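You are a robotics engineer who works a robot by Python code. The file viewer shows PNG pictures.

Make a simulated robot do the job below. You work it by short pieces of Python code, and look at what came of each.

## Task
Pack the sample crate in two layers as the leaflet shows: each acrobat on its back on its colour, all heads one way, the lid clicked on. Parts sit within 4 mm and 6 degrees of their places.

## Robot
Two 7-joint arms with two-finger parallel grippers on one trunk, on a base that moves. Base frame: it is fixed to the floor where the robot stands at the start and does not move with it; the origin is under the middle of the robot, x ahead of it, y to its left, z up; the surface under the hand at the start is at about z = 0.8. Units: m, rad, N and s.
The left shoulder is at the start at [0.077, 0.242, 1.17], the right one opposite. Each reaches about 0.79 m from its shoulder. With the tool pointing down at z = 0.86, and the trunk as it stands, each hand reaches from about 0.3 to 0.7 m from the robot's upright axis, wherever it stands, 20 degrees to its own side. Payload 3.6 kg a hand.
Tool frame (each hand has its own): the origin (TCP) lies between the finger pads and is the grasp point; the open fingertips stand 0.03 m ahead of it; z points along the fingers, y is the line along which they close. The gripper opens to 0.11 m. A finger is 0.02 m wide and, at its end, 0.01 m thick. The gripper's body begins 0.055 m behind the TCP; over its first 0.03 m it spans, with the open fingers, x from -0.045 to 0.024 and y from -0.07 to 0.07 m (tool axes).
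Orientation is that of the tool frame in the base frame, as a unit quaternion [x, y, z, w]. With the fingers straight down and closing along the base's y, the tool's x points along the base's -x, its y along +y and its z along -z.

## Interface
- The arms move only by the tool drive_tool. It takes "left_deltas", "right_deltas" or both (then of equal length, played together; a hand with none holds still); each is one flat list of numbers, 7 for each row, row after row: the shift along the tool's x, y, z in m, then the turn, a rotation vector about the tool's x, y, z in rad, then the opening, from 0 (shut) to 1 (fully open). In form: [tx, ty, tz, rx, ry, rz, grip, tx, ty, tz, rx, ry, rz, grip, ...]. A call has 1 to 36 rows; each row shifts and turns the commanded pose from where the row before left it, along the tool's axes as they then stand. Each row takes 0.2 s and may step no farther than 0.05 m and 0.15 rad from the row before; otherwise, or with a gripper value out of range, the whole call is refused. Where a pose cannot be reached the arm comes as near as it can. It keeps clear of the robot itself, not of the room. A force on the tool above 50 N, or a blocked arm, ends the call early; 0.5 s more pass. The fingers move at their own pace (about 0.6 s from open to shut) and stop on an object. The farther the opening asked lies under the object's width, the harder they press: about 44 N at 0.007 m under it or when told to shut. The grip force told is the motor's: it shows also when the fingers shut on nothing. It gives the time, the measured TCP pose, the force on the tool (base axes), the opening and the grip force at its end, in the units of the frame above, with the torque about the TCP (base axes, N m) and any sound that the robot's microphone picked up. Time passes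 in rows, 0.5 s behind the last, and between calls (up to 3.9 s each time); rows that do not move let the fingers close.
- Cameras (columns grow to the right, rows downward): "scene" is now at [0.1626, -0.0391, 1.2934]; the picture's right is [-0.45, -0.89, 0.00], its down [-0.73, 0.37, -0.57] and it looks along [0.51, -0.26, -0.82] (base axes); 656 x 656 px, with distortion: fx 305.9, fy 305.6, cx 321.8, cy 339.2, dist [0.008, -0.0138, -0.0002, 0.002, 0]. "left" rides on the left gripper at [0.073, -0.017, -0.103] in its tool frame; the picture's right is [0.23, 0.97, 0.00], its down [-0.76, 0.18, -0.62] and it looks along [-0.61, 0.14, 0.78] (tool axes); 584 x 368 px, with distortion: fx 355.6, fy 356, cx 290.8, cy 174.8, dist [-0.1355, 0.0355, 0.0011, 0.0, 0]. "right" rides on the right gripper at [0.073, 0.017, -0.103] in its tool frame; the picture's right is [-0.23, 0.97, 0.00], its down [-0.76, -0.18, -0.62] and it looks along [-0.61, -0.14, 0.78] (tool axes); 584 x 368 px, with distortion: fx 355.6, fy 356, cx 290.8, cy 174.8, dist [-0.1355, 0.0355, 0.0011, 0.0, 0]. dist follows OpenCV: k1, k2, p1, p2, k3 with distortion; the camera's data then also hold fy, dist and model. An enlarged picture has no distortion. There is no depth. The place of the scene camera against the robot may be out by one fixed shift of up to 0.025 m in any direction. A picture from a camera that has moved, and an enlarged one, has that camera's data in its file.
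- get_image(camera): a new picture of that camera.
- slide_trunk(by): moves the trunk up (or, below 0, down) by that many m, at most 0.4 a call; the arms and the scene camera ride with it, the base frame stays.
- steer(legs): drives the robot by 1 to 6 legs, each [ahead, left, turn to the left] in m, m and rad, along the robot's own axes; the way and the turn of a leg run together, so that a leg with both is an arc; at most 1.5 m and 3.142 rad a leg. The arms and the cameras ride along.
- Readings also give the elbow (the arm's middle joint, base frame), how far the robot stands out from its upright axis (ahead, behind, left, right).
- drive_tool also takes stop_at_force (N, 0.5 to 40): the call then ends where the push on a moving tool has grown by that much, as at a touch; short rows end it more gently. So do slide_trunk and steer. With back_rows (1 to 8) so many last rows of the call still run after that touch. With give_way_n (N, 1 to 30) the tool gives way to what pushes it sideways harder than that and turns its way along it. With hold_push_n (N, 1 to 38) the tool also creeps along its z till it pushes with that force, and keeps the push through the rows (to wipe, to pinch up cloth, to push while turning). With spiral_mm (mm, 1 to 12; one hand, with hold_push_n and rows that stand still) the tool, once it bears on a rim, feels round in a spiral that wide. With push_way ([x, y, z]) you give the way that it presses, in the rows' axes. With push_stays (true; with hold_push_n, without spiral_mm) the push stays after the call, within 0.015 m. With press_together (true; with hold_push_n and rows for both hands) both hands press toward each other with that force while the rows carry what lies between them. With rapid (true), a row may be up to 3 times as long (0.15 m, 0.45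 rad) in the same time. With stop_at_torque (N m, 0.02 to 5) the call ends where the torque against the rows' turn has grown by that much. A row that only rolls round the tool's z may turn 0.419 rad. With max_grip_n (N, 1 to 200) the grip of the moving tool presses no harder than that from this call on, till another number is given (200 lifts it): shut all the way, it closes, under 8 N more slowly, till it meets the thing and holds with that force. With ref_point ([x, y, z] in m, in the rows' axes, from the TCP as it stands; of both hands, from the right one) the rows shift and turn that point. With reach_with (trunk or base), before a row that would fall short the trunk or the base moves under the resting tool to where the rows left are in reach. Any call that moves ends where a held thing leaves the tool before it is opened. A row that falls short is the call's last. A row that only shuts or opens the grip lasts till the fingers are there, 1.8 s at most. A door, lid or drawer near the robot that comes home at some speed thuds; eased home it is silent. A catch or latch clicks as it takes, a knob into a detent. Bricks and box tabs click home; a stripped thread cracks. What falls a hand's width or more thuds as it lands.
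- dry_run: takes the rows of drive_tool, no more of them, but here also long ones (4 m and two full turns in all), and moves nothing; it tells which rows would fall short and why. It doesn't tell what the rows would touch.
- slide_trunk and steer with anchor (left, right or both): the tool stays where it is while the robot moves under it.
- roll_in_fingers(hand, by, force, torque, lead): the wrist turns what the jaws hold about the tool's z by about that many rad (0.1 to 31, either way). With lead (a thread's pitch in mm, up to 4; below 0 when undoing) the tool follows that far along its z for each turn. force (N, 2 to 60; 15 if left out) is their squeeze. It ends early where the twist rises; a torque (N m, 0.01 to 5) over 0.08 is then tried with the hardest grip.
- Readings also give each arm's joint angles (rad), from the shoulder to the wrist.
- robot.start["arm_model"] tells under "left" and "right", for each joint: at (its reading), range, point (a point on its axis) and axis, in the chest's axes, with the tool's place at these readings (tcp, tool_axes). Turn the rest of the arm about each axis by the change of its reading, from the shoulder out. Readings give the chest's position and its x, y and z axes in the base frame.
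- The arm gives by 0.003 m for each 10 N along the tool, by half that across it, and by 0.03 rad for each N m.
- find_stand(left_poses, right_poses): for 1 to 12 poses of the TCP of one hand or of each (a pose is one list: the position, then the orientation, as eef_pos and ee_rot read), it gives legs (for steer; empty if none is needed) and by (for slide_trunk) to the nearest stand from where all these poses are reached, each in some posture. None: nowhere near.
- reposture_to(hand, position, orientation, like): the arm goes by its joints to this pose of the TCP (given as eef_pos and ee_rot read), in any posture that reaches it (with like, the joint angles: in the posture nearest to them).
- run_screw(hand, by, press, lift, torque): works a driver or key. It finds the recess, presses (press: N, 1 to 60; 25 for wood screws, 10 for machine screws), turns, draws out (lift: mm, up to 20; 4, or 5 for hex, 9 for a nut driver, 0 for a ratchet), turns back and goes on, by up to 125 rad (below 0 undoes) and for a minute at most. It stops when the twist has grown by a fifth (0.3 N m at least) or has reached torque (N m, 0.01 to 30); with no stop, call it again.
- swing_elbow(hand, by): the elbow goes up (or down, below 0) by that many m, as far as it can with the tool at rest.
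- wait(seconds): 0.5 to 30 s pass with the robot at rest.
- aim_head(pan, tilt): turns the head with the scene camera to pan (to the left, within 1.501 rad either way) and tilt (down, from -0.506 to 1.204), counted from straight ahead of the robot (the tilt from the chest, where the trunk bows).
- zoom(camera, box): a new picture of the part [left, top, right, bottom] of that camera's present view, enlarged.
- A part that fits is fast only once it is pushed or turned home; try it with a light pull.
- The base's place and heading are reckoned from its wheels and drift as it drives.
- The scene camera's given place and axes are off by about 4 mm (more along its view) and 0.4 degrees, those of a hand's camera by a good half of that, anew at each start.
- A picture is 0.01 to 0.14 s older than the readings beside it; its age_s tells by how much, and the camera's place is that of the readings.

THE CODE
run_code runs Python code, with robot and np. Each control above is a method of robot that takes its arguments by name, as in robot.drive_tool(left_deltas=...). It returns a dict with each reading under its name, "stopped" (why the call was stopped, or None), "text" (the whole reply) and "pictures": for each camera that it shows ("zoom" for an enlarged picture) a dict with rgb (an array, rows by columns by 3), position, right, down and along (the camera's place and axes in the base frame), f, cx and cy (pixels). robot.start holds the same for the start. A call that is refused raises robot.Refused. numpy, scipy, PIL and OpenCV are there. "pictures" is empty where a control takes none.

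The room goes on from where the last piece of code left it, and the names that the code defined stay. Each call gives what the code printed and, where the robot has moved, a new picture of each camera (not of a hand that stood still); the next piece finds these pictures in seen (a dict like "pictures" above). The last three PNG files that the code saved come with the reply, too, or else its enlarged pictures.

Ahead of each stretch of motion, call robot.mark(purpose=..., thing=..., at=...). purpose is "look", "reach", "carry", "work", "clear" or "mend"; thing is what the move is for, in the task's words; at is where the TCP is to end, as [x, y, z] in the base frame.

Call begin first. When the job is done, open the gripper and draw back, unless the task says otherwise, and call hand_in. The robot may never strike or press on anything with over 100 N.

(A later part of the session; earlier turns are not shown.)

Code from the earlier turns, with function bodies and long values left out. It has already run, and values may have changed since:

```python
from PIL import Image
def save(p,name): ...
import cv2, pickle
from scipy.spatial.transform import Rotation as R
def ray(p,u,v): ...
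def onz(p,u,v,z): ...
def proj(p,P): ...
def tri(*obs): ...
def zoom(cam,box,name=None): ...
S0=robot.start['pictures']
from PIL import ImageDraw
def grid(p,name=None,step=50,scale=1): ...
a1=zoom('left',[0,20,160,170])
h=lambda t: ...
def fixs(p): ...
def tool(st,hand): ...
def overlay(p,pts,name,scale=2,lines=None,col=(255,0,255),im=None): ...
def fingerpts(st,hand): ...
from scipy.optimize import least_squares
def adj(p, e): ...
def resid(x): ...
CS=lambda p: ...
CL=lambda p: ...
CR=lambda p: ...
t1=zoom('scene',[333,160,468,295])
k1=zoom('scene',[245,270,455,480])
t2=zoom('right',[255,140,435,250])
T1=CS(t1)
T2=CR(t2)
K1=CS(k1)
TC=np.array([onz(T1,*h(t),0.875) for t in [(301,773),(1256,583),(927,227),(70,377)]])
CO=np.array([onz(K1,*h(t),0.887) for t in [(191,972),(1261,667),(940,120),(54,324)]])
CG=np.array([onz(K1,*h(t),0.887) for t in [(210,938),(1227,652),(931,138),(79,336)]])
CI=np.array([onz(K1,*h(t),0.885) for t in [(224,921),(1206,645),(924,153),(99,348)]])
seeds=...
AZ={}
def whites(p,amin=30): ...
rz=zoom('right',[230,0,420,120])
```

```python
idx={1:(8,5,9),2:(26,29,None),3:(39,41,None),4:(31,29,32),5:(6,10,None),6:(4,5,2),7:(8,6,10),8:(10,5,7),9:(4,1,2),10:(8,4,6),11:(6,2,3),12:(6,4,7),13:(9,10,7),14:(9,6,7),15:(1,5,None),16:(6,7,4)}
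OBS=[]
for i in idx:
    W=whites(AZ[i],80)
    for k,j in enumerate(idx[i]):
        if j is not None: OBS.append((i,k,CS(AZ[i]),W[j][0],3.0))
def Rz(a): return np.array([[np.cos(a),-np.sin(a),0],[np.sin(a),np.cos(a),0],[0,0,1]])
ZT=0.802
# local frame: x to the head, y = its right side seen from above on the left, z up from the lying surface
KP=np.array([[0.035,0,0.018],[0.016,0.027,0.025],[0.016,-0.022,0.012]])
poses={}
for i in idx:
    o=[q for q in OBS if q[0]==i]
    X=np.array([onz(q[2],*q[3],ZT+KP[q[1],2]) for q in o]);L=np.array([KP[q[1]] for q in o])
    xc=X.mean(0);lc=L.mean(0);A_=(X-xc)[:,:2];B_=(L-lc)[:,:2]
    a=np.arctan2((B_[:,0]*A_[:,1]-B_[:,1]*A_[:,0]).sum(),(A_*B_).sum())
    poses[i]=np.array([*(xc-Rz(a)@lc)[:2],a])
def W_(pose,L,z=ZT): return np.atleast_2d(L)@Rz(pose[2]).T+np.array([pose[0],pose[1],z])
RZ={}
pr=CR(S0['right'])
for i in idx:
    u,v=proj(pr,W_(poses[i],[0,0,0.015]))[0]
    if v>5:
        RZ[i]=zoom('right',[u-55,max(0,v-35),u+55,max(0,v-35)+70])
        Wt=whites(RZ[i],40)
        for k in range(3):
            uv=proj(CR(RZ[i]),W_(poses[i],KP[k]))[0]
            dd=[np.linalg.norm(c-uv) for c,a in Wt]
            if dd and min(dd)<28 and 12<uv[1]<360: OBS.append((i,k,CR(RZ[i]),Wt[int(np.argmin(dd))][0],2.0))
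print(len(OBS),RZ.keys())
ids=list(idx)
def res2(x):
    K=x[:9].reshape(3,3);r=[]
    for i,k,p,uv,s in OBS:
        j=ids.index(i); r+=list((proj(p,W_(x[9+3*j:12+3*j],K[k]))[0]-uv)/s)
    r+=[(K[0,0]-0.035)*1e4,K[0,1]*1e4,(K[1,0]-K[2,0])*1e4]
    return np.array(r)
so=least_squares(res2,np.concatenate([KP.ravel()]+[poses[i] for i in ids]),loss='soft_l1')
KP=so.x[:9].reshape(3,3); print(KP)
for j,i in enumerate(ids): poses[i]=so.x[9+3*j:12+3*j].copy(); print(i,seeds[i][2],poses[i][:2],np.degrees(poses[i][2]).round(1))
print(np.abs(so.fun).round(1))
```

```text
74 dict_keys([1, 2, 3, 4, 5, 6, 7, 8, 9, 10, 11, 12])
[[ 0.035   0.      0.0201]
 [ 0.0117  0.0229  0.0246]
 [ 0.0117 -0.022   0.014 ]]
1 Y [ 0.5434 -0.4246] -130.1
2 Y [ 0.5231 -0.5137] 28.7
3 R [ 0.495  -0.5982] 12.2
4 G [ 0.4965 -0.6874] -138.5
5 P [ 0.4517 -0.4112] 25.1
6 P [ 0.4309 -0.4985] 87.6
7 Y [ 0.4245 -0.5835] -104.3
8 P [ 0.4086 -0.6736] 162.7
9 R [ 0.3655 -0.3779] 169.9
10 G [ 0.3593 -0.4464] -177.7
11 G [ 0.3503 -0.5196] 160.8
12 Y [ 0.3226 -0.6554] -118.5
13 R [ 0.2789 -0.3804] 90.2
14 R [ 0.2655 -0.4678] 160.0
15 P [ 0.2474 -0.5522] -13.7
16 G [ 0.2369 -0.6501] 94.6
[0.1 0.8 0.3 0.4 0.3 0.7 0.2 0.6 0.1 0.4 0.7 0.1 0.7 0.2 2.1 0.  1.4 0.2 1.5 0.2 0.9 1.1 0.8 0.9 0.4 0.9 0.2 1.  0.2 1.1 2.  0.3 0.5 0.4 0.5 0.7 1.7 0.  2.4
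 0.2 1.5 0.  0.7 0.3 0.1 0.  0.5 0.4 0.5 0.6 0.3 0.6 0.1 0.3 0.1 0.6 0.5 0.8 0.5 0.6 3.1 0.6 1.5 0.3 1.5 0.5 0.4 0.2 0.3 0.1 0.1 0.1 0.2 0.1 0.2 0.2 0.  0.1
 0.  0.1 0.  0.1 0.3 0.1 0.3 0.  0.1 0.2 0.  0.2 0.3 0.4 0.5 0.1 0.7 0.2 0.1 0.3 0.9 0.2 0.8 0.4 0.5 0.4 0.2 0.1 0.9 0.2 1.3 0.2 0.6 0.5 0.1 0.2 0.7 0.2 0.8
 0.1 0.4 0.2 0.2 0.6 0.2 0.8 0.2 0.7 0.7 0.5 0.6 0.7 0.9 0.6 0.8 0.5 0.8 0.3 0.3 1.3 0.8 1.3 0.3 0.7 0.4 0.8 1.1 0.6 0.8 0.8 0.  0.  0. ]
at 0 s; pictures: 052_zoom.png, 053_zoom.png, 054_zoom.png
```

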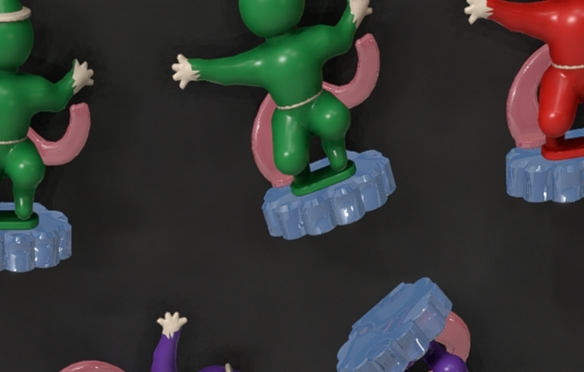

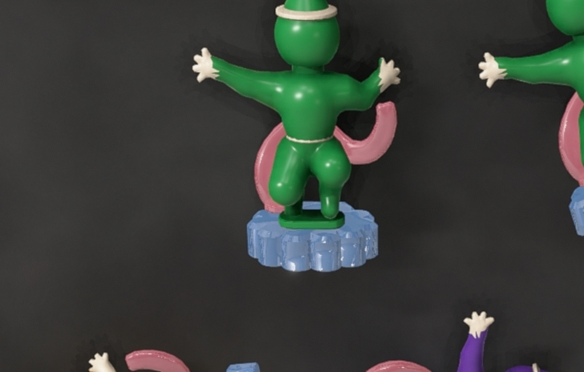

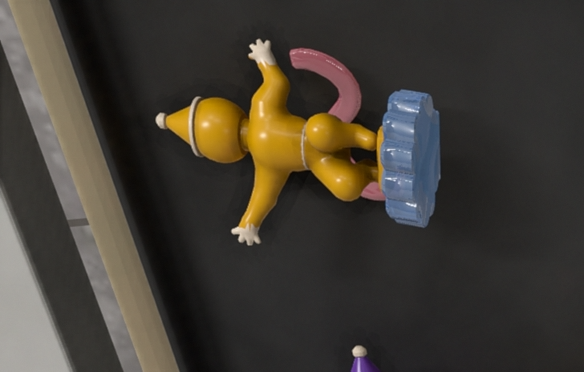

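```python
def fgmask(p):
    rgb=cv2.GaussianBlur(p['rgb'],(0,0),1.0).astype(int)
    mx=rgb.max(2);mn=rgb.min(2)
    return ((mx-mn)>20)|(mx>105)
def bluemask(p):
    rgb=cv2.GaussianBlur(p['rgb'],(0,0),1.0).astype(int)
    return (rgb[...,2]-rgb[...,0]>10)&(rgb[...,1]-rgb[...,0]>3)&(rgb[...,2]-rgb[...,1]>3)
gx=np.arange(-0.042,0.042,0.0005);gy=np.arange(-0.032,0.032,0.0005);gz=np.arange(-0.004,0.040,0.0005)
G=np.stack(np.meshgrid(gx,gy,gz,indexing='ij'),-1); GP=G.reshape(-1,3)
views=[(i,CS(AZ[i])) for i in AZ]+[(i,CR(RZ[i])) for i in RZ]
miss=np.zeros(len(GP),np.int16)
for i,p in views:
    m=fgmask(p); uv=np.round(proj(p,W_(poses[i],GP))).astype(int)
    ins=(uv[:,0]>=0)&(uv[:,1]>=0)&(uv[:,0]<m.shape[1])&(uv[:,1]<m.shape[0])
    ok=np.ones(len(GP),bool); ok[ins]=m[uv[ins,1],uv[ins,0]]
    miss+=~ok
H=(miss<=2).reshape(G.shape[:3])
import matplotlib; matplotlib.use('Agg'); import matplotlib.pyplot as plt
def showH(H,name):
    fig,ax=plt.subplots(2,2,figsize=(15,11))
    top=np.where(H,G[...,2],-1).max(2); top[top<-0.5]=np.nan
    im=ax[0,0].imshow(top.T*1000,origin='lower',extent=np.array([gx[0],gx[-1],gy[0],gy[-1]])*1000,cmap='turbo');plt.colorbar(im);ax[0,0].set_title('top height')
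    s=np.where(H,G[...,1],-1).max(1); s[s<-0.5]=np.nan
    im=ax[0,1].imshow(s.T*1000,origin='lower',extent=np.array([gx[0],gx[-1],gz[0],gz[-1]])*1000,cmap='turbo');plt.colorbar(im);ax[0,1].set_title('max y')
    s=np.where(H,G[...,1],1).min(1); s[s>0.5]=np.nan
    im=ax[1,1].imshow(s.T*1000,origin='lower',extent=np.array([gx[0],gx[-1],gz[0],gz[-1]])*1000,cmap='turbo_r');plt.colorbar(im);ax[1,1].set_title('min y')
    s=np.where(H,G[...,0],1).min(0); s[s>0.5]=np.nan
    im=ax[1,0].imshow(s.T*1000,origin='lower',extent=np.array([gy[0],gy[-1],gz[0],gz[-1]])*1000,cmap='turbo');plt.colorbar(im);ax[1,0].set_title('min x')
    for a in ax.ravel(): a.grid(alpha=.4)
    plt.tight_layout();plt.savefig(name,dpi=90);plt.close()
showH(H,'z1.png')
```

```text
Traceback (most recent call last):
  File "code14", line 19, in <module>
    import matplotlib; matplotlib.use('Agg'); import matplotlib.pyplot as plt
    ^^^^^^^^^^^^^^^^^
ModuleNotFoundError: No module named 'matplotlib'
at 0 s; pictures: none, as the robot has not moved
```

```python
def panel(a,xs,ys,lo,hi,title,k=5):
    n=np.isnan(a); v=np.clip((np.nan_to_num(a)-lo)/(hi-lo),0,1)
    c=cv2.applyColorMap((v.T[::-1]*255).astype(np.uint8),cv2.COLORMAP_TURBO)[...,::-1].copy(); c[n.T[::-1]]=255
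    im=Image.fromarray(c).resize((c.shape[1]*k,c.shape[0]*k),Image.NEAREST); d=ImageDraw.Draw(im)
    for x in range(-40,45,5):
        u=((x/1000-xs[0])/0.0005+.5)*k; d.line([(u,0),(u,im.height)],fill=(150,150,150) if x else (0,0,0)); d.text((u+2,im.height-12),str(x),fill=(0,0,0))
        v=im.height-((x/1000-ys[0])/0.0005+.5)*k; d.line([(0,v),(im.width,v)],fill=(150,150,150) if x else (0,0,0)); d.text((2,v-11),str(x),fill=(0,0,0))
    d.text((30,2),title+f' {lo}..{hi}',fill=(0,0,0)); return im
def showH(H,name):
    sh=Image.new('RGB',(1700,1100),(255,255,255))
    top=np.where(H,G[...,2],-1).max(2); top[top<-0.5]=np.nan; sh.paste(panel(top,gx,gy,0,0.036,'top z'),(0,0))
    s=np.where(H,G[...,0],1).min(0); s[s>0.5]=np.nan; sh.paste(panel(s,gy,gz,-0.04,0.04,'min x'),(860,0))
    s=np.where(H,G[...,1],-1).max(1); s[s<-0.5]=np.nan; sh.paste(panel(s,gx,gz,0,0.028,'max y'),(0,650))
    s=np.where(H,-G[...,1],-1).max(1); s[s<-0.5]=np.nan; sh.paste(panel(s,gx,gz,0,0.028,'-min y'),(850,650))
    sh.save(name)
showH(H,'z1.png')
```

```text
at 0 s; pictures: z1.png
```

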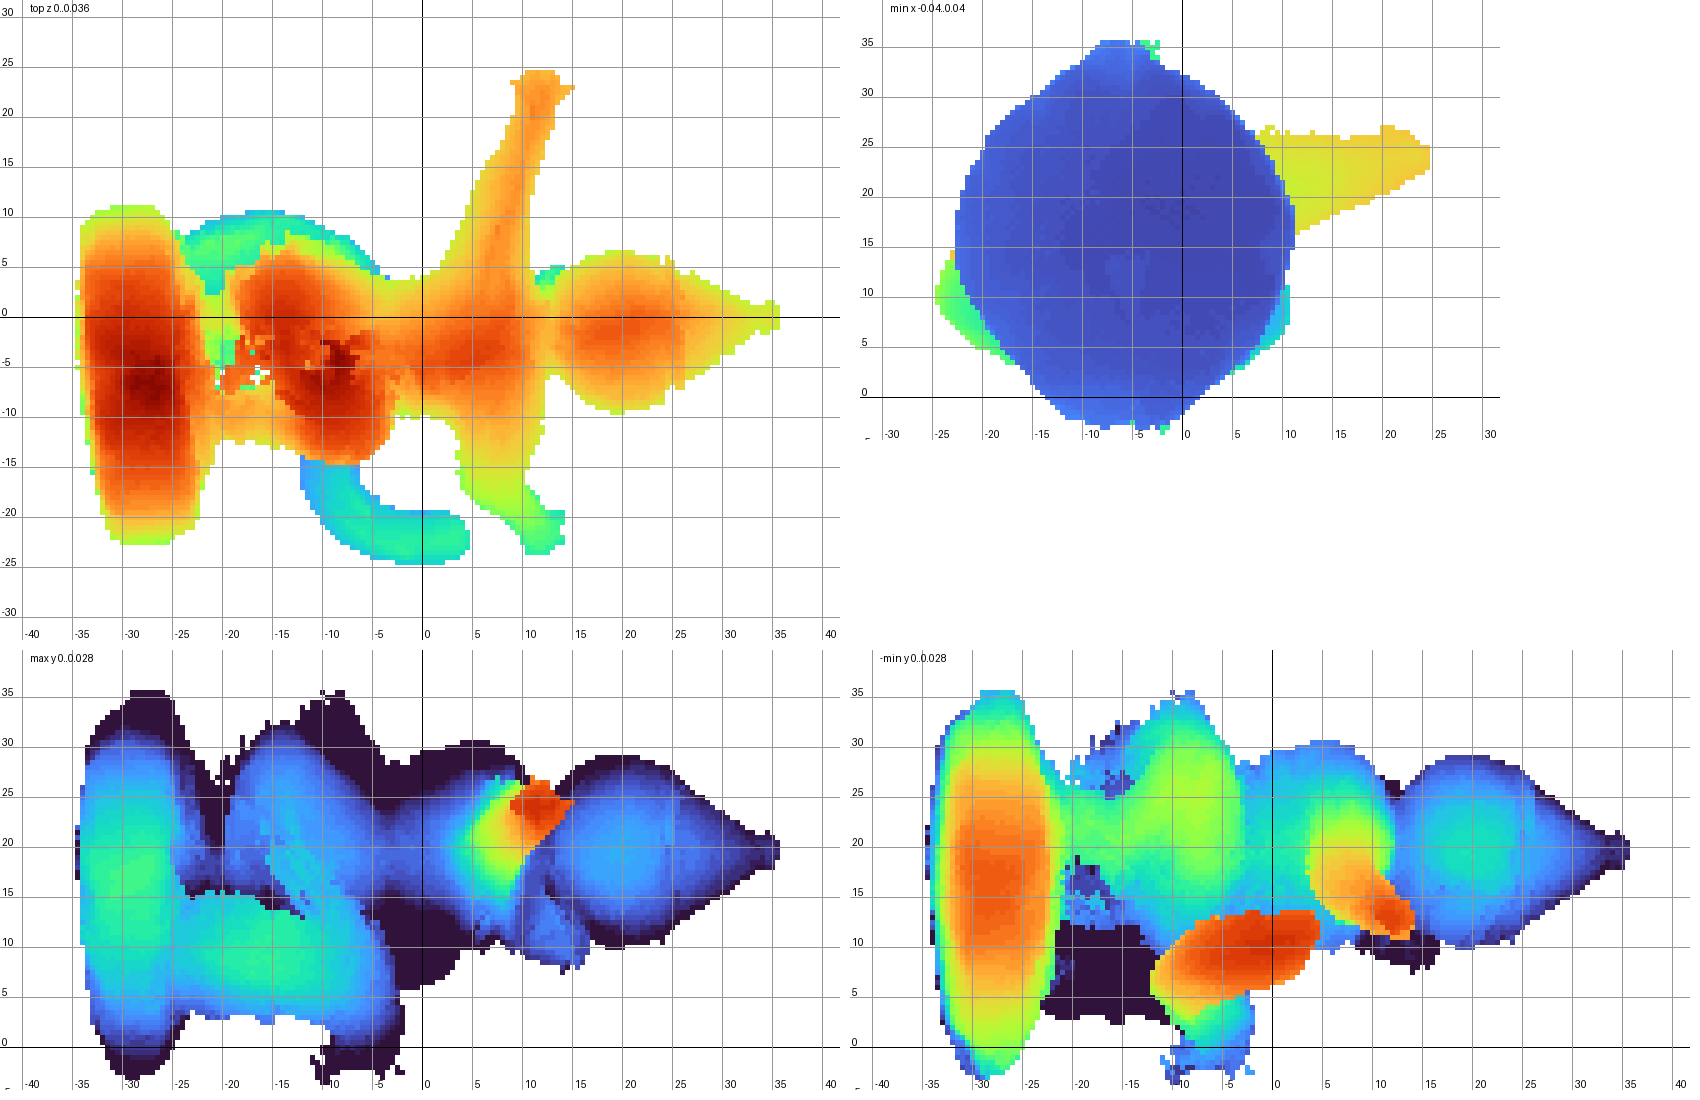

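```python
def Rdown(psi):
    return R.from_euler('z',psi)*R.from_quat([0,1,0,0])
def pose7(p,psi): return [float(a) for a in list(p)+list(Rdown(psi).as_quat())]
d2=np.radians
tc=TC.mean(0); print('tray centre',tc,'yaw',np.degrees(np.arctan2(*(TC[3]-TC[0]+TC[2]-TC[1])[1::-1])),np.degrees(np.arctan2(*(TC[0]-TC[1]+TC[3]-TC[2])[1::-1]))-90)
for C in (CO,CG,CI): print('crate',C.mean(0),np.degrees(np.arctan2(*(C[3]-C[0]+C[2]-C[1])[1::-1])),np.degrees(np.arctan2(*(C[0]-C[1]+C[3]-C[2])[1::-1]))-90)
for psi in (80,-100):
    r=robot.find_stand(right_poses=[pose7([tc[0],tc[1],z],d2(psi)) for z in (0.85,0.887,0.96)]+[pose7([0.392,-0.168,z],d2(psi)) for z in (0.85,0.97)])
    print(psi,r['text'])
r=robot.find_stand(right_poses=[pose7([*poses[i][:2],0.848],poses[i][2]+d2(5)) for i in range(1,13)]);print(r['text'])
r=robot.find_stand(right_poses=[pose7([*poses[i][:2],0.848],poses[i][2]+d2(5)) for i in range(13,17)]+[pose7([0.35,-0.07,0.85],d2(-10)),pose7([0.32,-0.245,0.85],d2(-10))]);print(r['text'])
def rel(P0,R0,P1,R1): return list(R0.inv().apply(np.array(P1)-P0))+list((R0.inv()*R1).as_rotvec())
P0,R0=tool(robot.start,'right')
for psi in (80,-100):
    rows=rel(P0,R0,[tc[0],tc[1],0.95],Rdown(d2(psi)))+[0.3]+[0,0,0.063,0,0,0,0.3]+[0,0,0.038,0,0,0,0.3]
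    r=robot.dry_run(right_deltas=[float(a) for a in rows]);print(psi,r['text'],r.keys())
```

```text
tray centre [ 0.6828 -0.4767  0.875 ] yaw -10.152283498559516 -9.951926388042793
crate [ 0.3918 -0.1673  0.887 ] -10.211396367863902 -10.03972509901476
crate [ 0.3919 -0.1674  0.887 ] -10.317119351225777 -10.056828956380528
crate [ 0.3919 -0.1679  0.885 ] -10.371753961938637 -9.94009402459443
80 legs: [[0.0, -0.225, 0.0], [0.0, 0.0, 0.524]]
by: -0.1
-100 legs: [[0.0, -0.225, 0.0], [0.0, 0.0, 0.524]]
by: -0.1
legs: [[0.075, -0.15, 0.0]]
by: 0.0
legs: []
by: 0.0
80 right hand would fall short: row 1, 2, 3 (row 1: joint 1, 2, 5 at its end (1 is at the shoulder); short by 0.071 m and 0.227 rad; the last pose is in reach with the trunk moved by -0.15 m; with reach_with the robot looks for a place from which the rows are in reach) dict_keys(['stopped', 'text', 'right hand would fall short', 'pictures'])
-100 right hand would fall short: row 1, 2, 3 (row 1: joint 1, 2, 5 at its end (1 is at the shoulder); short by 0.071 m and 0.279 rad; the last pose is in reach with the trunk moved by -0.15 m; with reach_with the robot looks for a place from which the rows are in reach) dict_keys(['stopped', 'text', 'right hand would fall short', 'pictures'])
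at 0 s; pictures: scene
```

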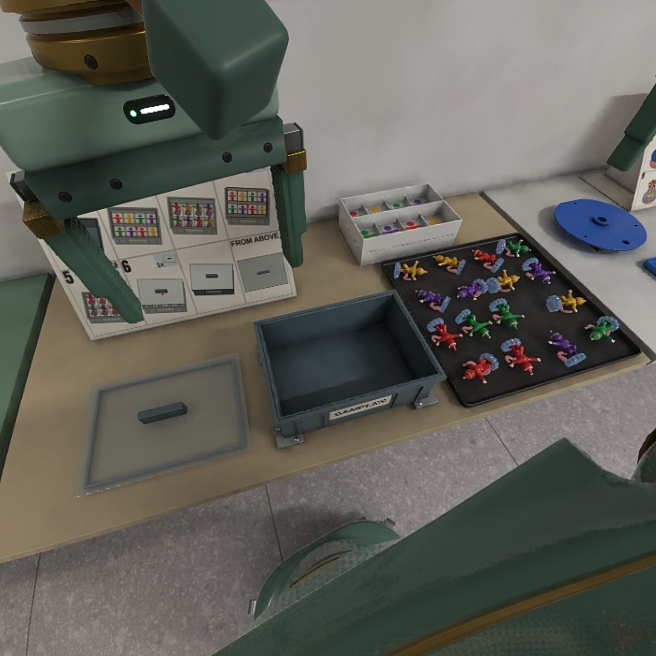

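```python
AM=robot.start['arm_model']
def rod(a,t):
    K=np.array([[0,-a[2],a[1]],[a[2],0,-a[0]],[-a[1],a[0],0]]); return np.eye(3)+np.sin(t)*K+(1-np.cos(t))*K@K
MOD={}
for hd in AM:
    m=AM[hd]; ax=np.array(m['axis']);ax/=np.linalg.norm(ax,axis=1)[:,None]
    MOD[hd]=dict(at=np.array(m['at']),rng=np.array(m['range']),pt=np.array(m['point']),ax=ax,tcp=np.array(m['tcp']),T=np.array(m['tool_axes']).T)
def fk(hd,q,chest):
    m=MOD[hd]; Rm=chest[1].copy(); t=chest[0].copy(); A=[];Pp=[]
    for j in range(7):
        A.append(Rm@m['ax'][j]);Pp.append(Rm@m['pt'][j]+t)
        Rj=rod(m['ax'][j],q[j]-m['at'][j]); t=t+Rm@(m['pt'][j]-Rj@m['pt'][j]); Rm=Rm@Rj
    p=Rm@m['tcp']+t; A=np.array(A);Pp=np.array(Pp)
    J=np.vstack([np.cross(A,p-Pp).T,A.T])
    return p,Rm@m['T'],J,Pp
def chest_of(st): return (np.array(st['chest position']),np.array(st['chest axes']).T)
CH0=chest_of(robot.start)
for hd in AM:
    p,Rm,J,Pp=fk(hd,MOD[hd]['at'],CH0); print(p,robot.start[hd+'_eef_pos']);print(Rm);print(Pp)
    print([round(float(np.degrees(np.arccos(MOD[hd]['ax'][j]@MOD[hd]['ax'][j+1]))),1) for j in range(6)])
print(robot.find_stand(right_poses=[pose7([tc[0],tc[1],z],d2(80)) for z in (0.85,0.94)])['text'])
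```

```text
[ 0.3474 -0.0234  1.1652] [0.3471, -0.0218, 1.1654]
[[-1.     -0.0007  0.0004]
 [-0.0008  1.      0.0001]
 [-0.0004  0.     -1.    ]]
[[ 0.0773  0.1724  1.1695]
 [ 0.0773  0.2404  1.1695]
 [ 0.1481  0.2562  1.2286]
 [ 0.3189  0.2645  1.3675]
 [ 0.3434  0.1714  1.376 ]
 [ 0.3474 -0.0233  1.3551]
 [ 0.3473 -0.0233  1.3001]]
[90.0, 90.0, 90.0, 90.0, 60.0, 60.0]
[ 0.3153 -0.4813  1.1749] [0.3162, -0.4799, 1.1754]
[[-1.      0.0014  0.0003]
 [ 0.0014  1.     -0.0005]
 [-0.0003 -0.0004 -1.    ]]
[[ 0.0773 -0.1749  1.1694]
 [ 0.0773 -0.243   1.1694]
 [ 0.0541 -0.3049  1.2357]
 [ 0.0281 -0.457   1.393 ]
 [ 0.1221 -0.4789  1.3977]
 [ 0.3152 -0.4812  1.3649]
 [ 0.3152 -0.4813  1.3098]]
[90.0, 90.0, 90.0, 90.0, 60.0, 60.0]
legs: [[0.075, -0.075, 0.0], [0.0, 0.0, 0.262]]
by: -0.1
at 0 s; pictures: scene
```

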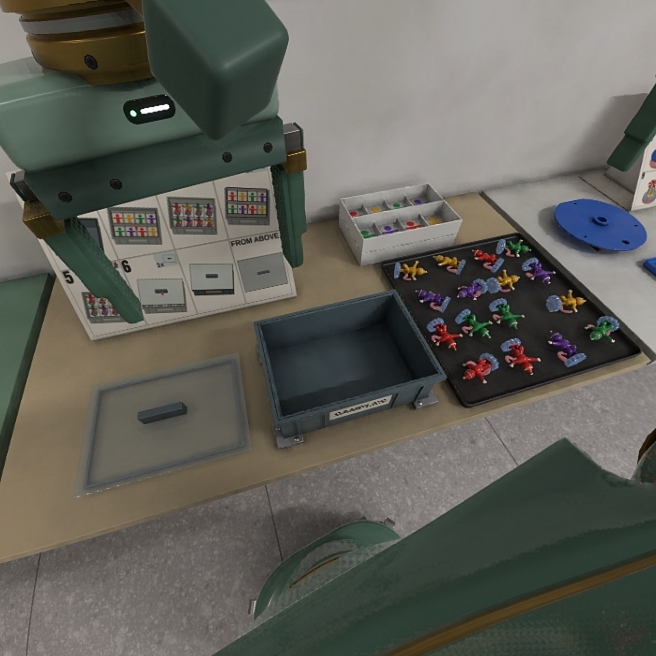

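```python
def ik(hd,p,Rm,chest,q0,it=60,marg=0.03):
    m=MOD[hd]; q=np.array(q0,float); lo=m['rng'][:,0]+marg; hi=m['rng'][:,1]-marg
    for _ in range(it):
        pp,RR,J,Pp=fk(hd,q,chest)
        e=np.concatenate([p-pp,0.2*R.from_matrix(Rm@RR.T).as_rotvec()]); J=J.copy();J[3:]*=0.2
        if np.linalg.norm(e)<2e-4: break
        free=np.ones(7,bool)
        for _2 in range(3):
            Jf=J*free; dq=Jf.T@np.linalg.solve(Jf@Jf.T+1e-4*np.eye(6),e)
            bad=((q<=lo+1e-9)&(dq<0))|((q>=hi-1e-9)&(dq>0))
            if not bad.any(): break
            free&=~bad
        dq*=min(1,0.4/max(1e-9,np.abs(dq).max())); q=np.clip(q+dq,lo,hi)
    return q,np.linalg.norm(e)
# wrist distance limits
ds=[]
for q4 in np.linspace(0.035,2.513,12):
    q=MOD['right']['at'].copy();q[3]=q4; Pp=fk('right',q,CH0)[3]; ds.append((round(q4,2),round(float(np.linalg.norm(Pp[5]-Pp[1])),3)))
print(ds)
YAW=d2(-10.15); U=np.array([np.cos(YAW),np.sin(YAW),0]);V=np.array([-np.sin(YAW),np.cos(YAW),0])
CC=np.array([0.3919,-0.1676,0])
cells=[CC+U*a+V*b for a in (0.0405,-0.0405) for b in (0.0888,0.0296,-0.0296,-0.0888)]
TG=[('T1',[tc[0],tc[1],0.887],d2(80)),('T2',[tc[0],tc[1],0.85],d2(80)),('T2u',[tc[0],tc[1],0.95],d2(80)),('Cu',[CC[0],CC[1],0.96],d2(80))]
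TG+=[(f'a{i}{s}',list(W_(poses[i],[-0.012,-0.004,0],z)[0]),poses[i][2]+d2(5)) for i in poses for s,z in (('',0.848),('u',0.93))]
TG+=[(f'c{j}{s}',list(c-U*0.012+[0,0,z]),YAW) for j,c in enumerate(cells) for s,z in (('',0.85),('u',0.95))]
def chest_at(bx,by,th,ch=CH0):
    return (Rz(th)@ch[0]+[bx,by,0],Rz(th)@ch[1])
seedsq=[np.array(s) for s in ([0.497,2.419,-0.36,1.934,2.861,-1.681,0.499],[0.5,1.2,0,1.8,2.0,-1.7,0.5],[1.5,1.0,-1,1.5,0.5,1.7,0.5],[1.5,1.0,-1,1.5,-2,-1.7,0.5],[2.4,0.3,1.6,1.8,-2.7,1.7,-2])]
import time
def feas(ch):
    bad=[]
    for n,p,psi in TG:
        ok=False
        for s in seedsq:
            q,e=ik('right',np.array(p),Rdown(psi).as_matrix(),ch,s,it=40)
            if e<1e-3: ok=True;break
        if not ok: bad.append(n)
    return bad
t0=time.time()
for b in [(0,0,0),(0.07,0,0),(0.05,-0.1,0),(0.03,-0.2,0),(0,-0.1,0.2),(0.0,0,0.3)]:
    print(b,chest_at(*b)[0],feas(chest_at(*b)),round(time.time()-t0))
```

```text
[(np.float64(0.04), 0.601), (np.float64(0.26), 0.603), (np.float64(0.49), 0.597), (np.float64(0.71), 0.583), (np.float64(0.94), 0.562), (np.float64(1.16), 0.534), (np.float64(1.39), 0.499), (np.float64(1.61), 0.458), (np.float64(1.84), 0.411), (np.float64(2.06), 0.359), (np.float64(2.29), 0.302), (np.float64(2.51), 0.242)]
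(0, 0, 0) [ 0.058  -0.0015  1.1724] ['T1', 'T2', 'T2u', 'a4', 'a4u'] 1
(0.07, 0, 0) [ 0.128  -0.0015  1.1724] ['a13', 'a13u', 'c5u', 'c6', 'c6u', 'c7', 'c7u'] 3
(0.05, -0.1, 0) [ 0.108  -0.1015  1.1724] ['a13', 'a13u', 'a14', 'a14u', 'a15u', 'c7u'] 5
(0.03, -0.2, 0) [ 0.088  -0.2015  1.1724] ['a13', 'a13u', 'a14', 'a14u', 'a15', 'a15u'] 8
(0, -0.1, 0.2) [ 0.0571 -0.0899  1.1724] ['a13', 'a13u', 'a14u', 'c7u'] 9
(0.0, 0, 0.3) [0.0559 0.0157 1.1724] ['T1', 'T2', 'a13u', 'c5u', 'c6', 'c6u', 'c7', 'c7u'] 11
at 0 s; pictures: none, as the robot has not moved
```

```python
ST=dict(robot.start)
CMD={hd:list(tool(robot.start,hd))+[1.0] for hd in ('left','right')}
PSI={'left':0.0,'right':0.0}
def upd(r,show=True):
    global ST
    for k,v in r.items():
        if k not in('pictures','text'): ST[k]=v
    if show:
        print('t',r.get('time_s'),'stopped',r.get('stopped'))
        for hd in ('left','right'):
            if hd+'_eef_pos' in r:
                P,Rr=tool(r,hd); e=(Rr*R.from_quat([0,1,0,0]).inv()).as_euler('ZYX',degrees=True)
                print(hd,P,'ypr',e.round(2),'w',r.get(hd+'_grip_width'),'gf',r.get(hd+'_grasp_force'),'F',r.get(hd+'_wrist_force'),'q',r.get(hd+'_joint angles'))
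    return r
robot.mark(purpose='reach',thing='first tray',at=[float(tc[0]),float(tc[1]),0.888])
r=upd(robot.slide_trunk(by=-0.15)); print(r['text'])
```

```text
t 2.4 stopped None
left [ 0.3476 -0.0218  1.0157] ypr [ 0.11 -0.11 -0.11] w 0.1101 gf 0.0 F [0.0, 0.3, 0.0] q [2.747, 0.168, -1.665, 1.946, 2.859, -1.62, 2.131]
right [ 0.3155 -0.4803  1.0264] ypr [-0.23 -0.23  0.  ] w 0.1102 gf 0.0 F [-0.4, 0.0, 0.6] q [1.005, 2.363, -0.482, 2.065, 2.864, -1.899, 0.653]
time_s: 2.4
left_eef_pos: [0.3476, -0.0218, 1.0157]
left_ee_rot: [-0.001, 1.0, -0.001, 0.001]
left_wrist_force: [0.0, 0.3, 0.0]
left_wrist_torque: [0.02, -0.02, -0.02]
left_grip_width: 0.1101
left_grasp_force: 0.0
left_joint angles: [2.747, 0.168, -1.665, 1.946, 2.859, -1.62, 2.131]
left_elbow: [0.3485, 0.264, 1.2449]
right_eef_pos: [0.3155, -0.4803, 1.0264]
right_ee_rot: [0.002, 1.0, 0.0, 0.002]
right_wrist_force: [-0.4, 0.0, 0.6]
right_wrist_torque: [-0.01, 0.03, -0.02]
right_grip_width: 0.1102
right_grasp_force: 0.0
right_joint angles: [1.005, 2.363, -0.482, 2.065, 2.864, -1.899, 0.653]
right_elbow: [0.0277, -0.4716, 1.1991]
trunk travel left (down, up): [-0.136, 0.627]
robot x, y, heading: [-0.002, -0.0005, 0.002]
stands out: [0.421, 0.27, 0.324, 0.551]
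chest position: [0.1189, -0.0003, 1.0229]
chest axes: [[0.9438, 0.0, -0.3304], [0.0001, 1.0, 0.0003], [0.3304, -0.0003, 0.9438]]
head pan, tilt: [-0.464, 0.963]
at 2 s; pictures: scene, right, left
```

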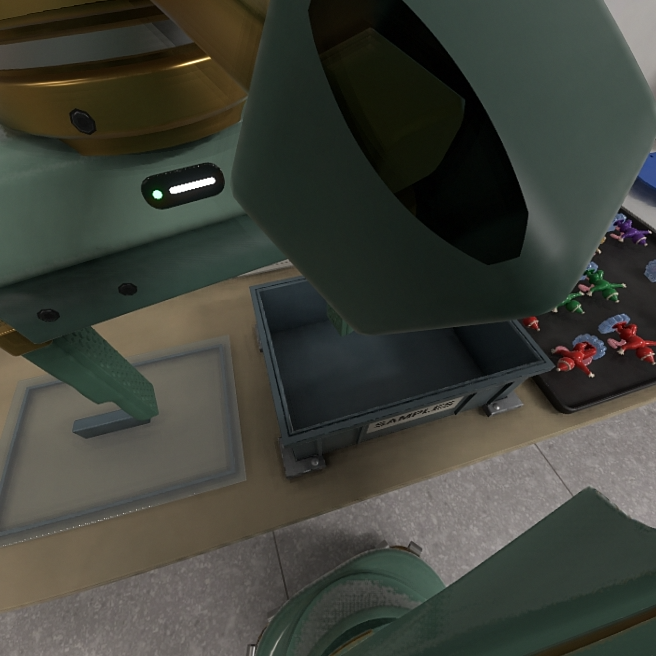

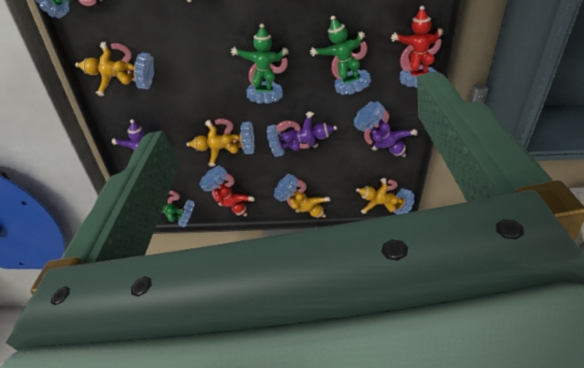

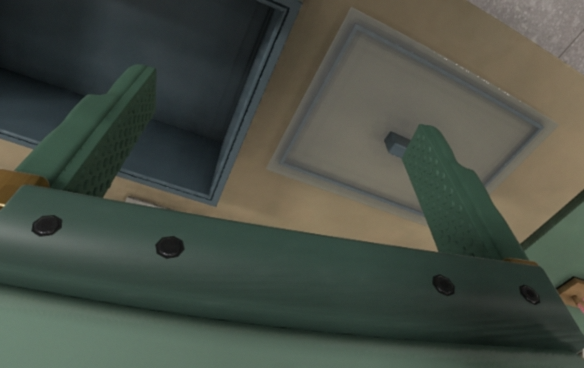

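```python
def yaw_of(Rr,ref):
    a=(Rr*R.from_quat([0,1,0,0]).inv()).as_euler('ZYX')[0]
    return a+2*np.pi*np.round((ref-a)/(2*np.pi))
def cur(hd):
    P,Rr=tool(ST,hd); return np.array([*P,yaw_of(Rr,PSI[hd]),CMD[hd][2]])
def plan(w0,wps,win=0.4,n=None):
    # wps: (x,y,z,psi,grip[,speed]); polyline, smoothed in time, sampled each 0.2 s
    T=[0.];Wp=[np.array(w0,float)]
    for w in wps:
        v=w[5] if len(w)>5 else 0.22; w=np.array(w[:5],float); d=w-Wp[-1]
        T.append(T[-1]+max(np.linalg.norm(d[:3])/v,abs(d[3])/0.72,0.02)); Wp.append(w)
    T=np.array(T);Wp=np.array(Wp)
    N=int(np.ceil((T[-1]+win)/0.2-1e-6)); N=max(N,n or 0); T*=(N*0.2-win)/T[-1]
    out=[]
    for k in range(1,N+1):
        ts=np.linspace(k*0.2-win,k*0.2,21)
        out.append([np.interp(ts,T,Wp[:,j]).mean() for j in range(5)])
    return np.array(out)
def rows_of(hd,samples,P=None,Rr=None):
    if P is None: P,Rr=tool(ST,hd)
    rows=[]
    for s in samples:
        R1=Rdown(s[3])
        if len(s)>5: R1=R.from_rotvec(s[5:8])*R1
        rows+=rel(P,Rr,s[:3],R1)+[float(np.clip(s[4],0,1))]; P=np.array(s[:3]);Rr=R1
    return [float(a) for a in rows]
def go(dry=False,show=True,**kw):
    args={};S={}
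    for hd in ('left','right'):
        if hd in kw: S[hd]=np.array(kw.pop(hd)); args[hd+'_deltas']=rows_of(hd,S[hd])
    if dry: print('dry',{k:len(v) for k,v in S.items()},robot.dry_run(**args)['text']); return
    r=robot.drive_tool(**args,**kw)
    for hd in S: PSI[hd]=S[hd][-1][3]; CMD[hd][2]=S[hd][-1][4]
    upd(r,show=False)
    if show:
        print('t',r.get('time_s'),'stopped',r.get('stopped'),{k:v for k,v in r.items() if 'sound' in k or 'short' in k})
        for hd in S:
            P,Rr=tool(r,hd); e=(Rr*R.from_quat([0,1,0,0]).inv()).as_euler('ZYX',degrees=True)
            print(hd,P,'err',(P-S[hd][-1][:3]).round(4),'ypr',e.round(2),'w',r.get(hd+'_grip_width'),'gf',r.get(hd+'_grasp_force'),'F',r.get(hd+'_wrist_force'),'q',r.get(hd+'_joint angles'),'chest',r.get('chest position'))
    return r
TY=d2(-10.05)
pR=plan(cur('right'),[(0.60,-0.478,0.99,d2(70),0.35),(tc[0],tc[1],0.932,TY+d2(90),0.25,0.15)])
pL=plan(cur('left'),[(0.385,0.06,1.02,d2(-15),1),(0.40,0.24,1.03,d2(-100),0.5)])
n=max(len(pR),len(pL))
pR=plan(cur('right'),[(0.60,-0.478,0.99,d2(70),0.35),(tc[0],tc[1],0.932,TY+d2(90),0.25,0.15)],n=n)
pL=plan(cur('left'),[(0.385,0.06,1.02,d2(-15),1),(0.40,0.24,1.03,d2(-100),0.5)],n=n)
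go(dry=True,left=pL,right=pR)
q=TY+d2(90)
go(dry=True,right=[(tc[0],tc[1],0.932,q,0.25),(tc[0],tc[1],0.887,q,0.25),(tc[0],tc[1],0.95,q,0.),(0.55,-0.33,0.955,q,0),(CC[0],CC[1],0.95,q,0),(CC[0],CC[1],0.852,q,0),(CC[0],CC[1],0.94,q,0.2),(0.5,-0.68,0.92,d2(47),0.3),(0.5,-0.68,0.848,d2(47),0.3),(0.5,-0.68,0.92,d2(47),0.3),(0.45,-0.4,0.95,d2(110),0.3),(0.415,-0.2,0.95,d2(170),0.3),(0.415,-0.2,0.85,d2(170),0.3)])
```

```text
dry {'left': 15, 'right': 15} left hand would fall short: row 6, 8, 10, 12, 14 (row 6: joint 5 at its end (1 is at the shoulder); short by 0.008 m and 0.07 rad; another posture of the arm reaches the last pose; with reach_with the robot looks for a place from which the rows are in reach)
dry {'right': 13} right hand would fall short: row 3 (row 3: joint 2 at its end (1 is at the shoulder); short by 0.02 m and 0.0 rad; another posture of the arm reaches the last pose; with reach_with the robot looks for a place from which the rows are in reach)
at 2 s; pictures: scene
```

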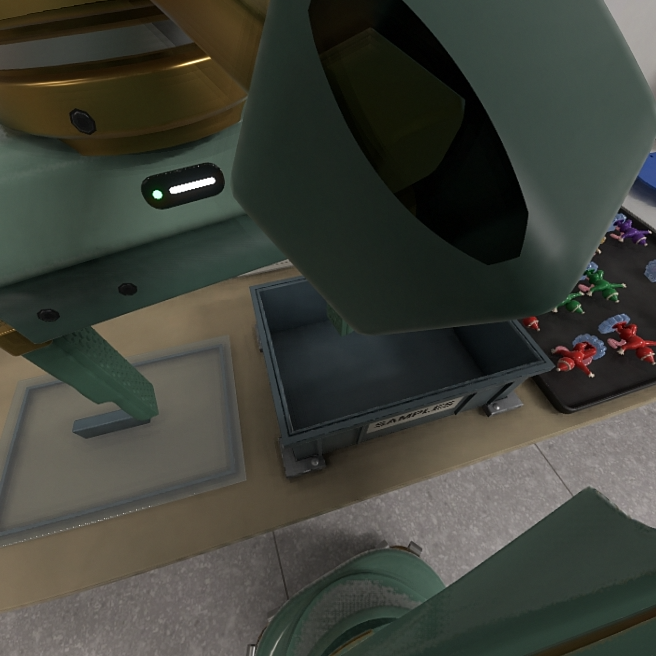

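```python
CH1=chest_of(ST)
rng=np.random.default_rng(0)
def sols(hd,p,psi,ch,N=150):
    m=MOD[hd];out=[]
    for _ in range(N):
        q0=rng.uniform(m['rng'][:,0],m['rng'][:,1]); q,e=ik(hd,np.array(p),Rdown(psi).as_matrix(),ch,q0,it=40,marg=0.0)
        if e<1e-3:
            mg=np.minimum(q-m['rng'][:,0],m['rng'][:,1]-q); out.append((mg[[0,1,2,4,5,6]].min(),q,fk(hd,q,ch)[3][3]))
    return out
def rep(n,hd,p,psi,ch):
    S=sols(hd,p,psi,ch)
    print(n,len(S))
    for key in sorted({(int(np.sign(q[5])),int(np.sign(q[4]))) for _,q,_2 in S}):
        s=[a for a in S if (int(np.sign(a[1][5])),int(np.sign(a[1][4])))==key]
        b=max(s,key=lambda a:a[0]); el=np.array([a[2] for a in s])
        print('   q6,q5 signs',key,len(s),'best marg %.2f'%b[0],b[1].round(2),'elbow',b[2].round(2),'z range',el[:,2].min().round(2),el[:,2].max().round(2))
rep('tray',  'right',[tc[0],tc[1],0.887],d2(80),CH1)
rep('tray up','right',[tc[0],tc[1],0.95],d2(80),CH1)
rep('crate low trunk','right',[CC[0],CC[1],0.95],d2(80),CH1)
rep('a4','right',[0.5,-0.68,0.848],d2(47),CH1)
rep('a13','right',[0.279,-0.39,0.848],d2(95),CH0)
rep('a13u','right',[0.279,-0.39,0.93],d2(95),CH0)
rep('a16','right',[0.237,-0.66,0.848],d2(100),CH0)
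rep('c7u','right',[0.325,-0.245,0.95],d2(-10),CH0)
rep('c0','right',[0.435,-0.085,0.85],d2(-10),CH0)
rep('left park','left',[0.42,0.24,1.03],d2(-100),CH1)
rep('left lid','left',[0.42,0.11,0.84],d2(-100),CH0)
rep('left crate','left',[0.39,-0.168,0.92],d2(-100),CH0)
```

```text
tray 82
   q6,q5 signs (-1, -1) 5 best marg 0.59 [ 1.88  0.22  0.97  0.47 -0.19 -2.27 -1.19] elbow [ 0.44 -0.33  1.02] z range 1.02 1.08
   q6,q5 signs (-1, 1) 24 best marg 0.69 [ 1.94  0.62 -1.25  0.48  2.04 -2.18 -0.8 ] elbow [ 0.41 -0.4   1.03] z range 1.01 1.08
   q6,q5 signs (1, -1) 32 best marg 0.74 [ 2.06  0.63 -1.73  0.47 -2.12  2.02  0.91] elbow [ 0.4  -0.4   1.05] z range 1.03 1.08
   q6,q5 signs (1, 1) 21 best marg 0.59 [1.94 0.19 1.27 0.47 1.07 2.16 0.35] elbow [ 0.44 -0.33  1.04] z range 1.01 1.08
tray up 0
crate low trunk 57
   q6,q5 signs (-1, 1) 25 best marg 0.22 [-0.71  2.31  1.5   2.33  2.65 -1.9   0.69] elbow [ 0.34 -0.45  1.13] z range 1.04 1.26
   q6,q5 signs (1, -1) 32 best marg 0.51 [ 2.    0.78 -1.17  2.33 -2.08  2.36  2.48] elbow [ 0.38 -0.44  1.05] z range 1.0 1.26
a4 102
   q6,q5 signs (-1, -1) 14 best marg 0.87 [ 1.99  0.46  1.61  0.87 -1.07 -1.9  -1.54] elbow [ 0.4  -0.41  1.04] z range 0.98 1.13
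   q6,q5 signs (-1, 1) 29 best marg 0.68 [ 1.91  1.29 -1.48  0.87  2.18 -2.01 -0.58] elbow [ 0.25 -0.53  1.02] z range 0.93 1.11
   q6,q5 signs (1, -1) 34 best marg 0.63 [ 1.98  1.29 -1.6   0.87 -2.24  1.98  1.24] elbow [ 0.25 -0.53  1.02] z range 0.98 1.13
   q6,q5 signs (1, 1) 25 best marg 0.87 [2.04 0.47 1.7  0.87 0.78 1.82 0.43] elbow [ 0.4  -0.41  1.05] z range 0.93 1.12
a13 79
   q6,q5 signs (-1, -1) 18 best marg 0.14 [ 2.06 -0.13  2.42  2.36 -0.95 -0.91  2.62] elbow [ 0.38 -0.22  1.25] z range 1.16 1.29
   q6,q5 signs (-1, 1) 24 best marg 0.91 [ 1.17  1.65 -1.58  2.36  1.55 -1.35 -0.48] elbow [ 0.08 -0.56  1.17] z range 0.93 1.33
   q6,q5 signs (1, -1) 21 best marg 0.55 [ 0.35  1.69 -0.81  2.36 -2.31  1.25  1.98] elbow [ 0.09 -0.56  1.19] z range 1.02 1.33
   q6,q5 signs (1, 1) 16 best marg 0.16 [ 2.04 -0.16  2.41  2.36  1.7   0.95 -0.99] elbow [ 0.38 -0.21  1.24] z range 0.92 1.29
a13u 77
   q6,q5 signs (-1, -1) 15 best marg 0.18 [ 2.32 -0.22  2.29  2.47 -1.3  -0.91  2.82] elbow [ 0.35 -0.2   1.33] z range 1.25 1.39
   q6,q5 signs (-1, 1) 27 best marg 0.81 [ 1.45  1.76 -1.54  2.47  1.91 -1.65 -0.44] elbow [ 0.05 -0.55  1.18] z range 0.99 1.4
   q6,q5 signs (1, -1) 27 best marg 0.71 [ 1.02  1.78 -1.15  2.47 -2.16  1.53  1.77] elbow [ 0.06 -0.55  1.2 ] z range 1.03 1.4
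   q6,q5 signs (1, 1) 8 best marg 0.22 [ 2.39 -0.16  2.35  2.47  1.37  0.79 -0.77] elbow [ 0.34 -0.22  1.34] z range 1.25 1.4
a16 117
   q6,q5 signs (-1, -1) 37 best marg 0.27 [ 1.    0.36  1.55  1.57 -0.02 -2.31 -2.73] elbow [ 0.29 -0.38  0.98] z range 0.98 1.28
   q6,q5 signs (-1, 1) 32 best marg 0.73 [-0.42  0.9   0.86  1.57  1.75 -2.12 -1.51] elbow [-0.   -0.5   1.01] z range 0.93 1.28
   q6,q5 signs (1, -1) 24 best marg 0.62 [ 0.16  1.94 -1.04  1.57 -1.1   0.74  0.65] elbow [ 0.09 -0.54  1.26] z range 1.03 1.28
   q6,q5 signs (1, 1) 24 best marg 0.77 [ 1.25  0.37  1.7   1.57  1.37  1.99 -1.22] elbow [ 0.32 -0.38  1.04] z range 0.93 1.28
c7u 61
   q6,q5 signs (-1, 1) 36 best marg 0.82 [ 1.66  1.16 -1.62  2.49  2.04 -1.84  2.09] elbow [ 0.23 -0.52  1.16] z range 1.01 1.37
   q6,q5 signs (1, -1) 25 best marg 0.63 [ 1.74  1.16 -1.71  2.49 -2.23  1.8  -2.19] elbow [ 0.23 -0.52  1.17] z range 1.05 1.37
c0 42
   q6,q5 signs (-1, 1) 16 best marg 0.88 [ 1.4   0.48 -1.59  1.83  1.8  -1.79  2.11] elbow [ 0.35 -0.36  1.07] z range 0.93 1.22
   q6,q5 signs (1, -1) 17 best marg 0.60 [ 1.57  0.46 -1.8   1.83 -2.26  1.58 -2.01] elbow [ 0.36 -0.36  1.12] z range 1.01 1.27
   q6,q5 signs (1, 1) 9 best marg 0.01 [ 0.85  0.3  -0.91  1.83  2.85  2.6  -2.97] elbow [ 0.28 -0.31  0.95] z range 0.93 0.95
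left park 29
   q6,q5 signs (1, -1) 29 best marg 0.46 [ 2.43  0.99 -1.45  2.11 -1.93  2.41  1.71] elbow [0.31 0.49 1.12] z range 1.07 1.28
left lid 43
   q6,q5 signs (-1, 1) 22 best marg 0.97 [ 1.32  0.57 -1.54  1.92  1.75 -1.83  0.19] elbow [0.33 0.38 1.06] z range 0.92 1.27
   q6,q5 signs (1, -1) 16 best marg 0.56 [ 1.67  0.52 -1.96  1.92 -2.18  1.42  2.44] elbow [0.36 0.37 1.14] z range 1.0 1.2
   q6,q5 signs (1, 1) 5 best marg 0.15 [ 0.74  0.35 -0.82  1.92  2.71  2.69  1.25] elbow [0.26 0.33 0.93] z range 0.92 0.94
left crate 46
   q6,q5 signs (-1, 1) 13 best marg 0.10 [ 1.47 -0.3  -1.49  1.27  1.96 -2.01  0.48] elbow [0.36 0.12 1.1 ] z range 1.02 1.22
   q6,q5 signs (1, -1) 12 best marg 0.10 [ 1.54 -0.3  -1.57  1.27 -2.38  1.91  2.35] elbow [0.36 0.12 1.12] z range 1.06 1.22
   q6,q5 signs (1, 1) 21 best marg 0.00 [ 1.12 -0.4  -1.11  1.27  2.86  2.57  1.71] elbow [0.31 0.1  1.02] z range 1.02 1.02
at 2 s; pictures: none, as the robot has not moved
```

```python
wR=[(0.60,-0.478,0.965,d2(65),0.35),(tc[0],tc[1],0.922,TY+d2(90),0.25,0.15)]
for wL in ([(0.385,0.06,0.99,d2(-15),1),(0.42,0.25,0.94,d2(-100),0.5)],[(0.385,0.06,0.99,d2(-15),1),(0.42,0.25,0.92,d2(-100),0.5)]):
    n=max(len(plan(cur('right'),wR)),len(plan(cur('left'),wL)))
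    pR=plan(cur('right'),wR,n=n);pL=plan(cur('left'),wL,n=n)
    go(dry=True,left=pL,right=pR)
```

```text
dry {'left': 15, 'right': 15} every row is in reach
dry {'left': 15, 'right': 15} every row is in reach
at 2 s; pictures: scene
```

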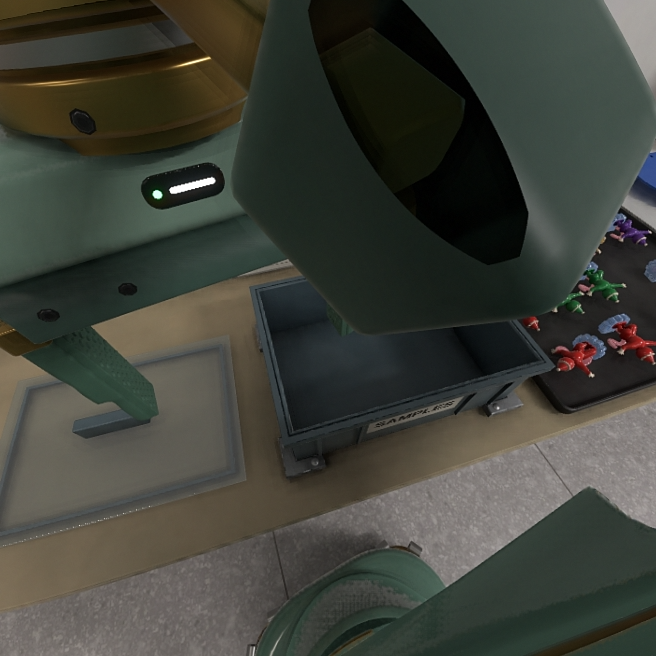

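```python
for t in [(1066,369),(1300,325),(10,565)]: X=onz(T1,*h(t),0.8); print('wall',X,(X-tc)@U)
wL=[(0.385,0.06,0.99,d2(-15),1),(0.42,0.25,0.94,d2(-100),0.5)]
n=max(len(plan(cur('right'),wR)),len(plan(cur('left'),wL)))
robot.mark(purpose='reach',thing='first tray',at=[float(tc[0]),float(tc[1]),0.888])
r=go(left=plan(cur('left'),wL,n=n),right=plan(cur('right'),wR,n=n))
print(r['text'])
```

```text
wall [ 0.7624 -0.7014  0.8   ] 0.11800327077394887
wall [ 0.7492 -0.7792  0.8   ] 0.11867386602985279
wall [ 0.8189 -0.3765  0.8   ] 0.11633919106621197
t 6.3 stopped None {}
left [0.4197 0.251  0.9409] err [-0.0003  0.001   0.0009] ypr [-100.3    -0.09   -0.07] w 0.0552 gf 0.0 F [0.7, -0.5, 0.4] q [1.998, 1.072, -1.232, 2.278, 2.763, -2.354, 0.386] chest [0.1198, 0.0003, 1.0213]
right [ 0.684  -0.4769  0.92  ] err [ 0.0012 -0.0002 -0.002 ] ypr [80.34  0.07 -0.09] w 0.0275 gf 0.2 F [0.1, -0.2, 0.1] q [-1.063, 2.559, 1.571, 0.375, 2.285, -2.159, -0.859] chest [0.1198, 0.0003, 1.0213]
time_s: 6.3
left_eef_pos: [0.4197, 0.251, 0.9409]
left_ee_rot: [0.768, 0.641, -0.001, 0.0]
left_wrist_force: [0.7, -0.5, 0.4]
left_wrist_torque: [0.0, 0.02, -0.03]
left_grip_width: 0.0552
left_grasp_force: 0.0
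left_joint angles: [1.998, 1.072, -1.232, 2.278, 2.763, -2.354, 0.386]
left_elbow: [0.3091, 0.5042, 1.0406]
right_eef_pos: [0.684, -0.4769, 0.92]
right_ee_rot: [-0.645, 0.764, -0.001, 0.0]
right_wrist_force: [0.1, -0.2, 0.1]
right_wrist_torque: [-0.01, -0.02, 0.02]
right_grip_width: 0.0275
right_grasp_force: 0.2
right_joint angles: [-1.063, 2.559, 1.571, 0.375, 2.285, -2.159, -0.859]
right_elbow: [0.411, -0.389, 1.0616]
left joints allow a turn about the tool's z of: [3.491, -3.142]
right joints allow a turn about the tool's z of: [3.84, -2.094]
trunk travel left (down, up): [-0.136, 0.627]
robot x, y, heading: [-0.0019, -0.0005, 0.002]
stands out: [0.742, 0.27, 0.57, 0.573]
chest position: [0.1198, 0.0003, 1.0213]
chest axes: [[0.9435, 0.0, -0.3313], [0.0, 1.0, 0.0], [0.3313, 0.0, 0.9435]]
head pan, tilt: [-0.464, 0.963]
at 6 s; pictures: scene, right, left
```

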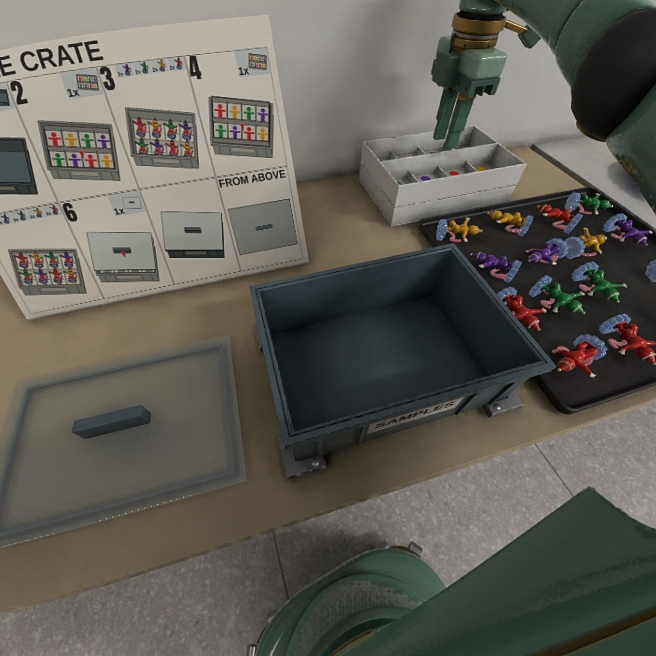

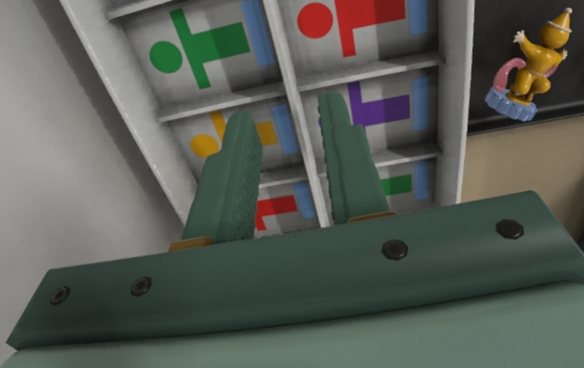

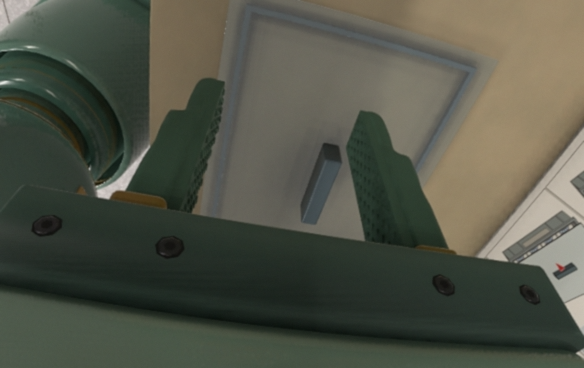

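```python
L1=zoom('scene',[0,10,320,330]); grid(L1,'z1.png',scale=2)
L2=zoom('scene',[105,55,215,175]); grid(L2,'z2.png',scale=2)
L3=zoom('scene',[0,195,110,310]); grid(L3,'z3.png',scale=2)
```

```text
at 6 s; pictures: z1.png, z2.png, z3.png
```

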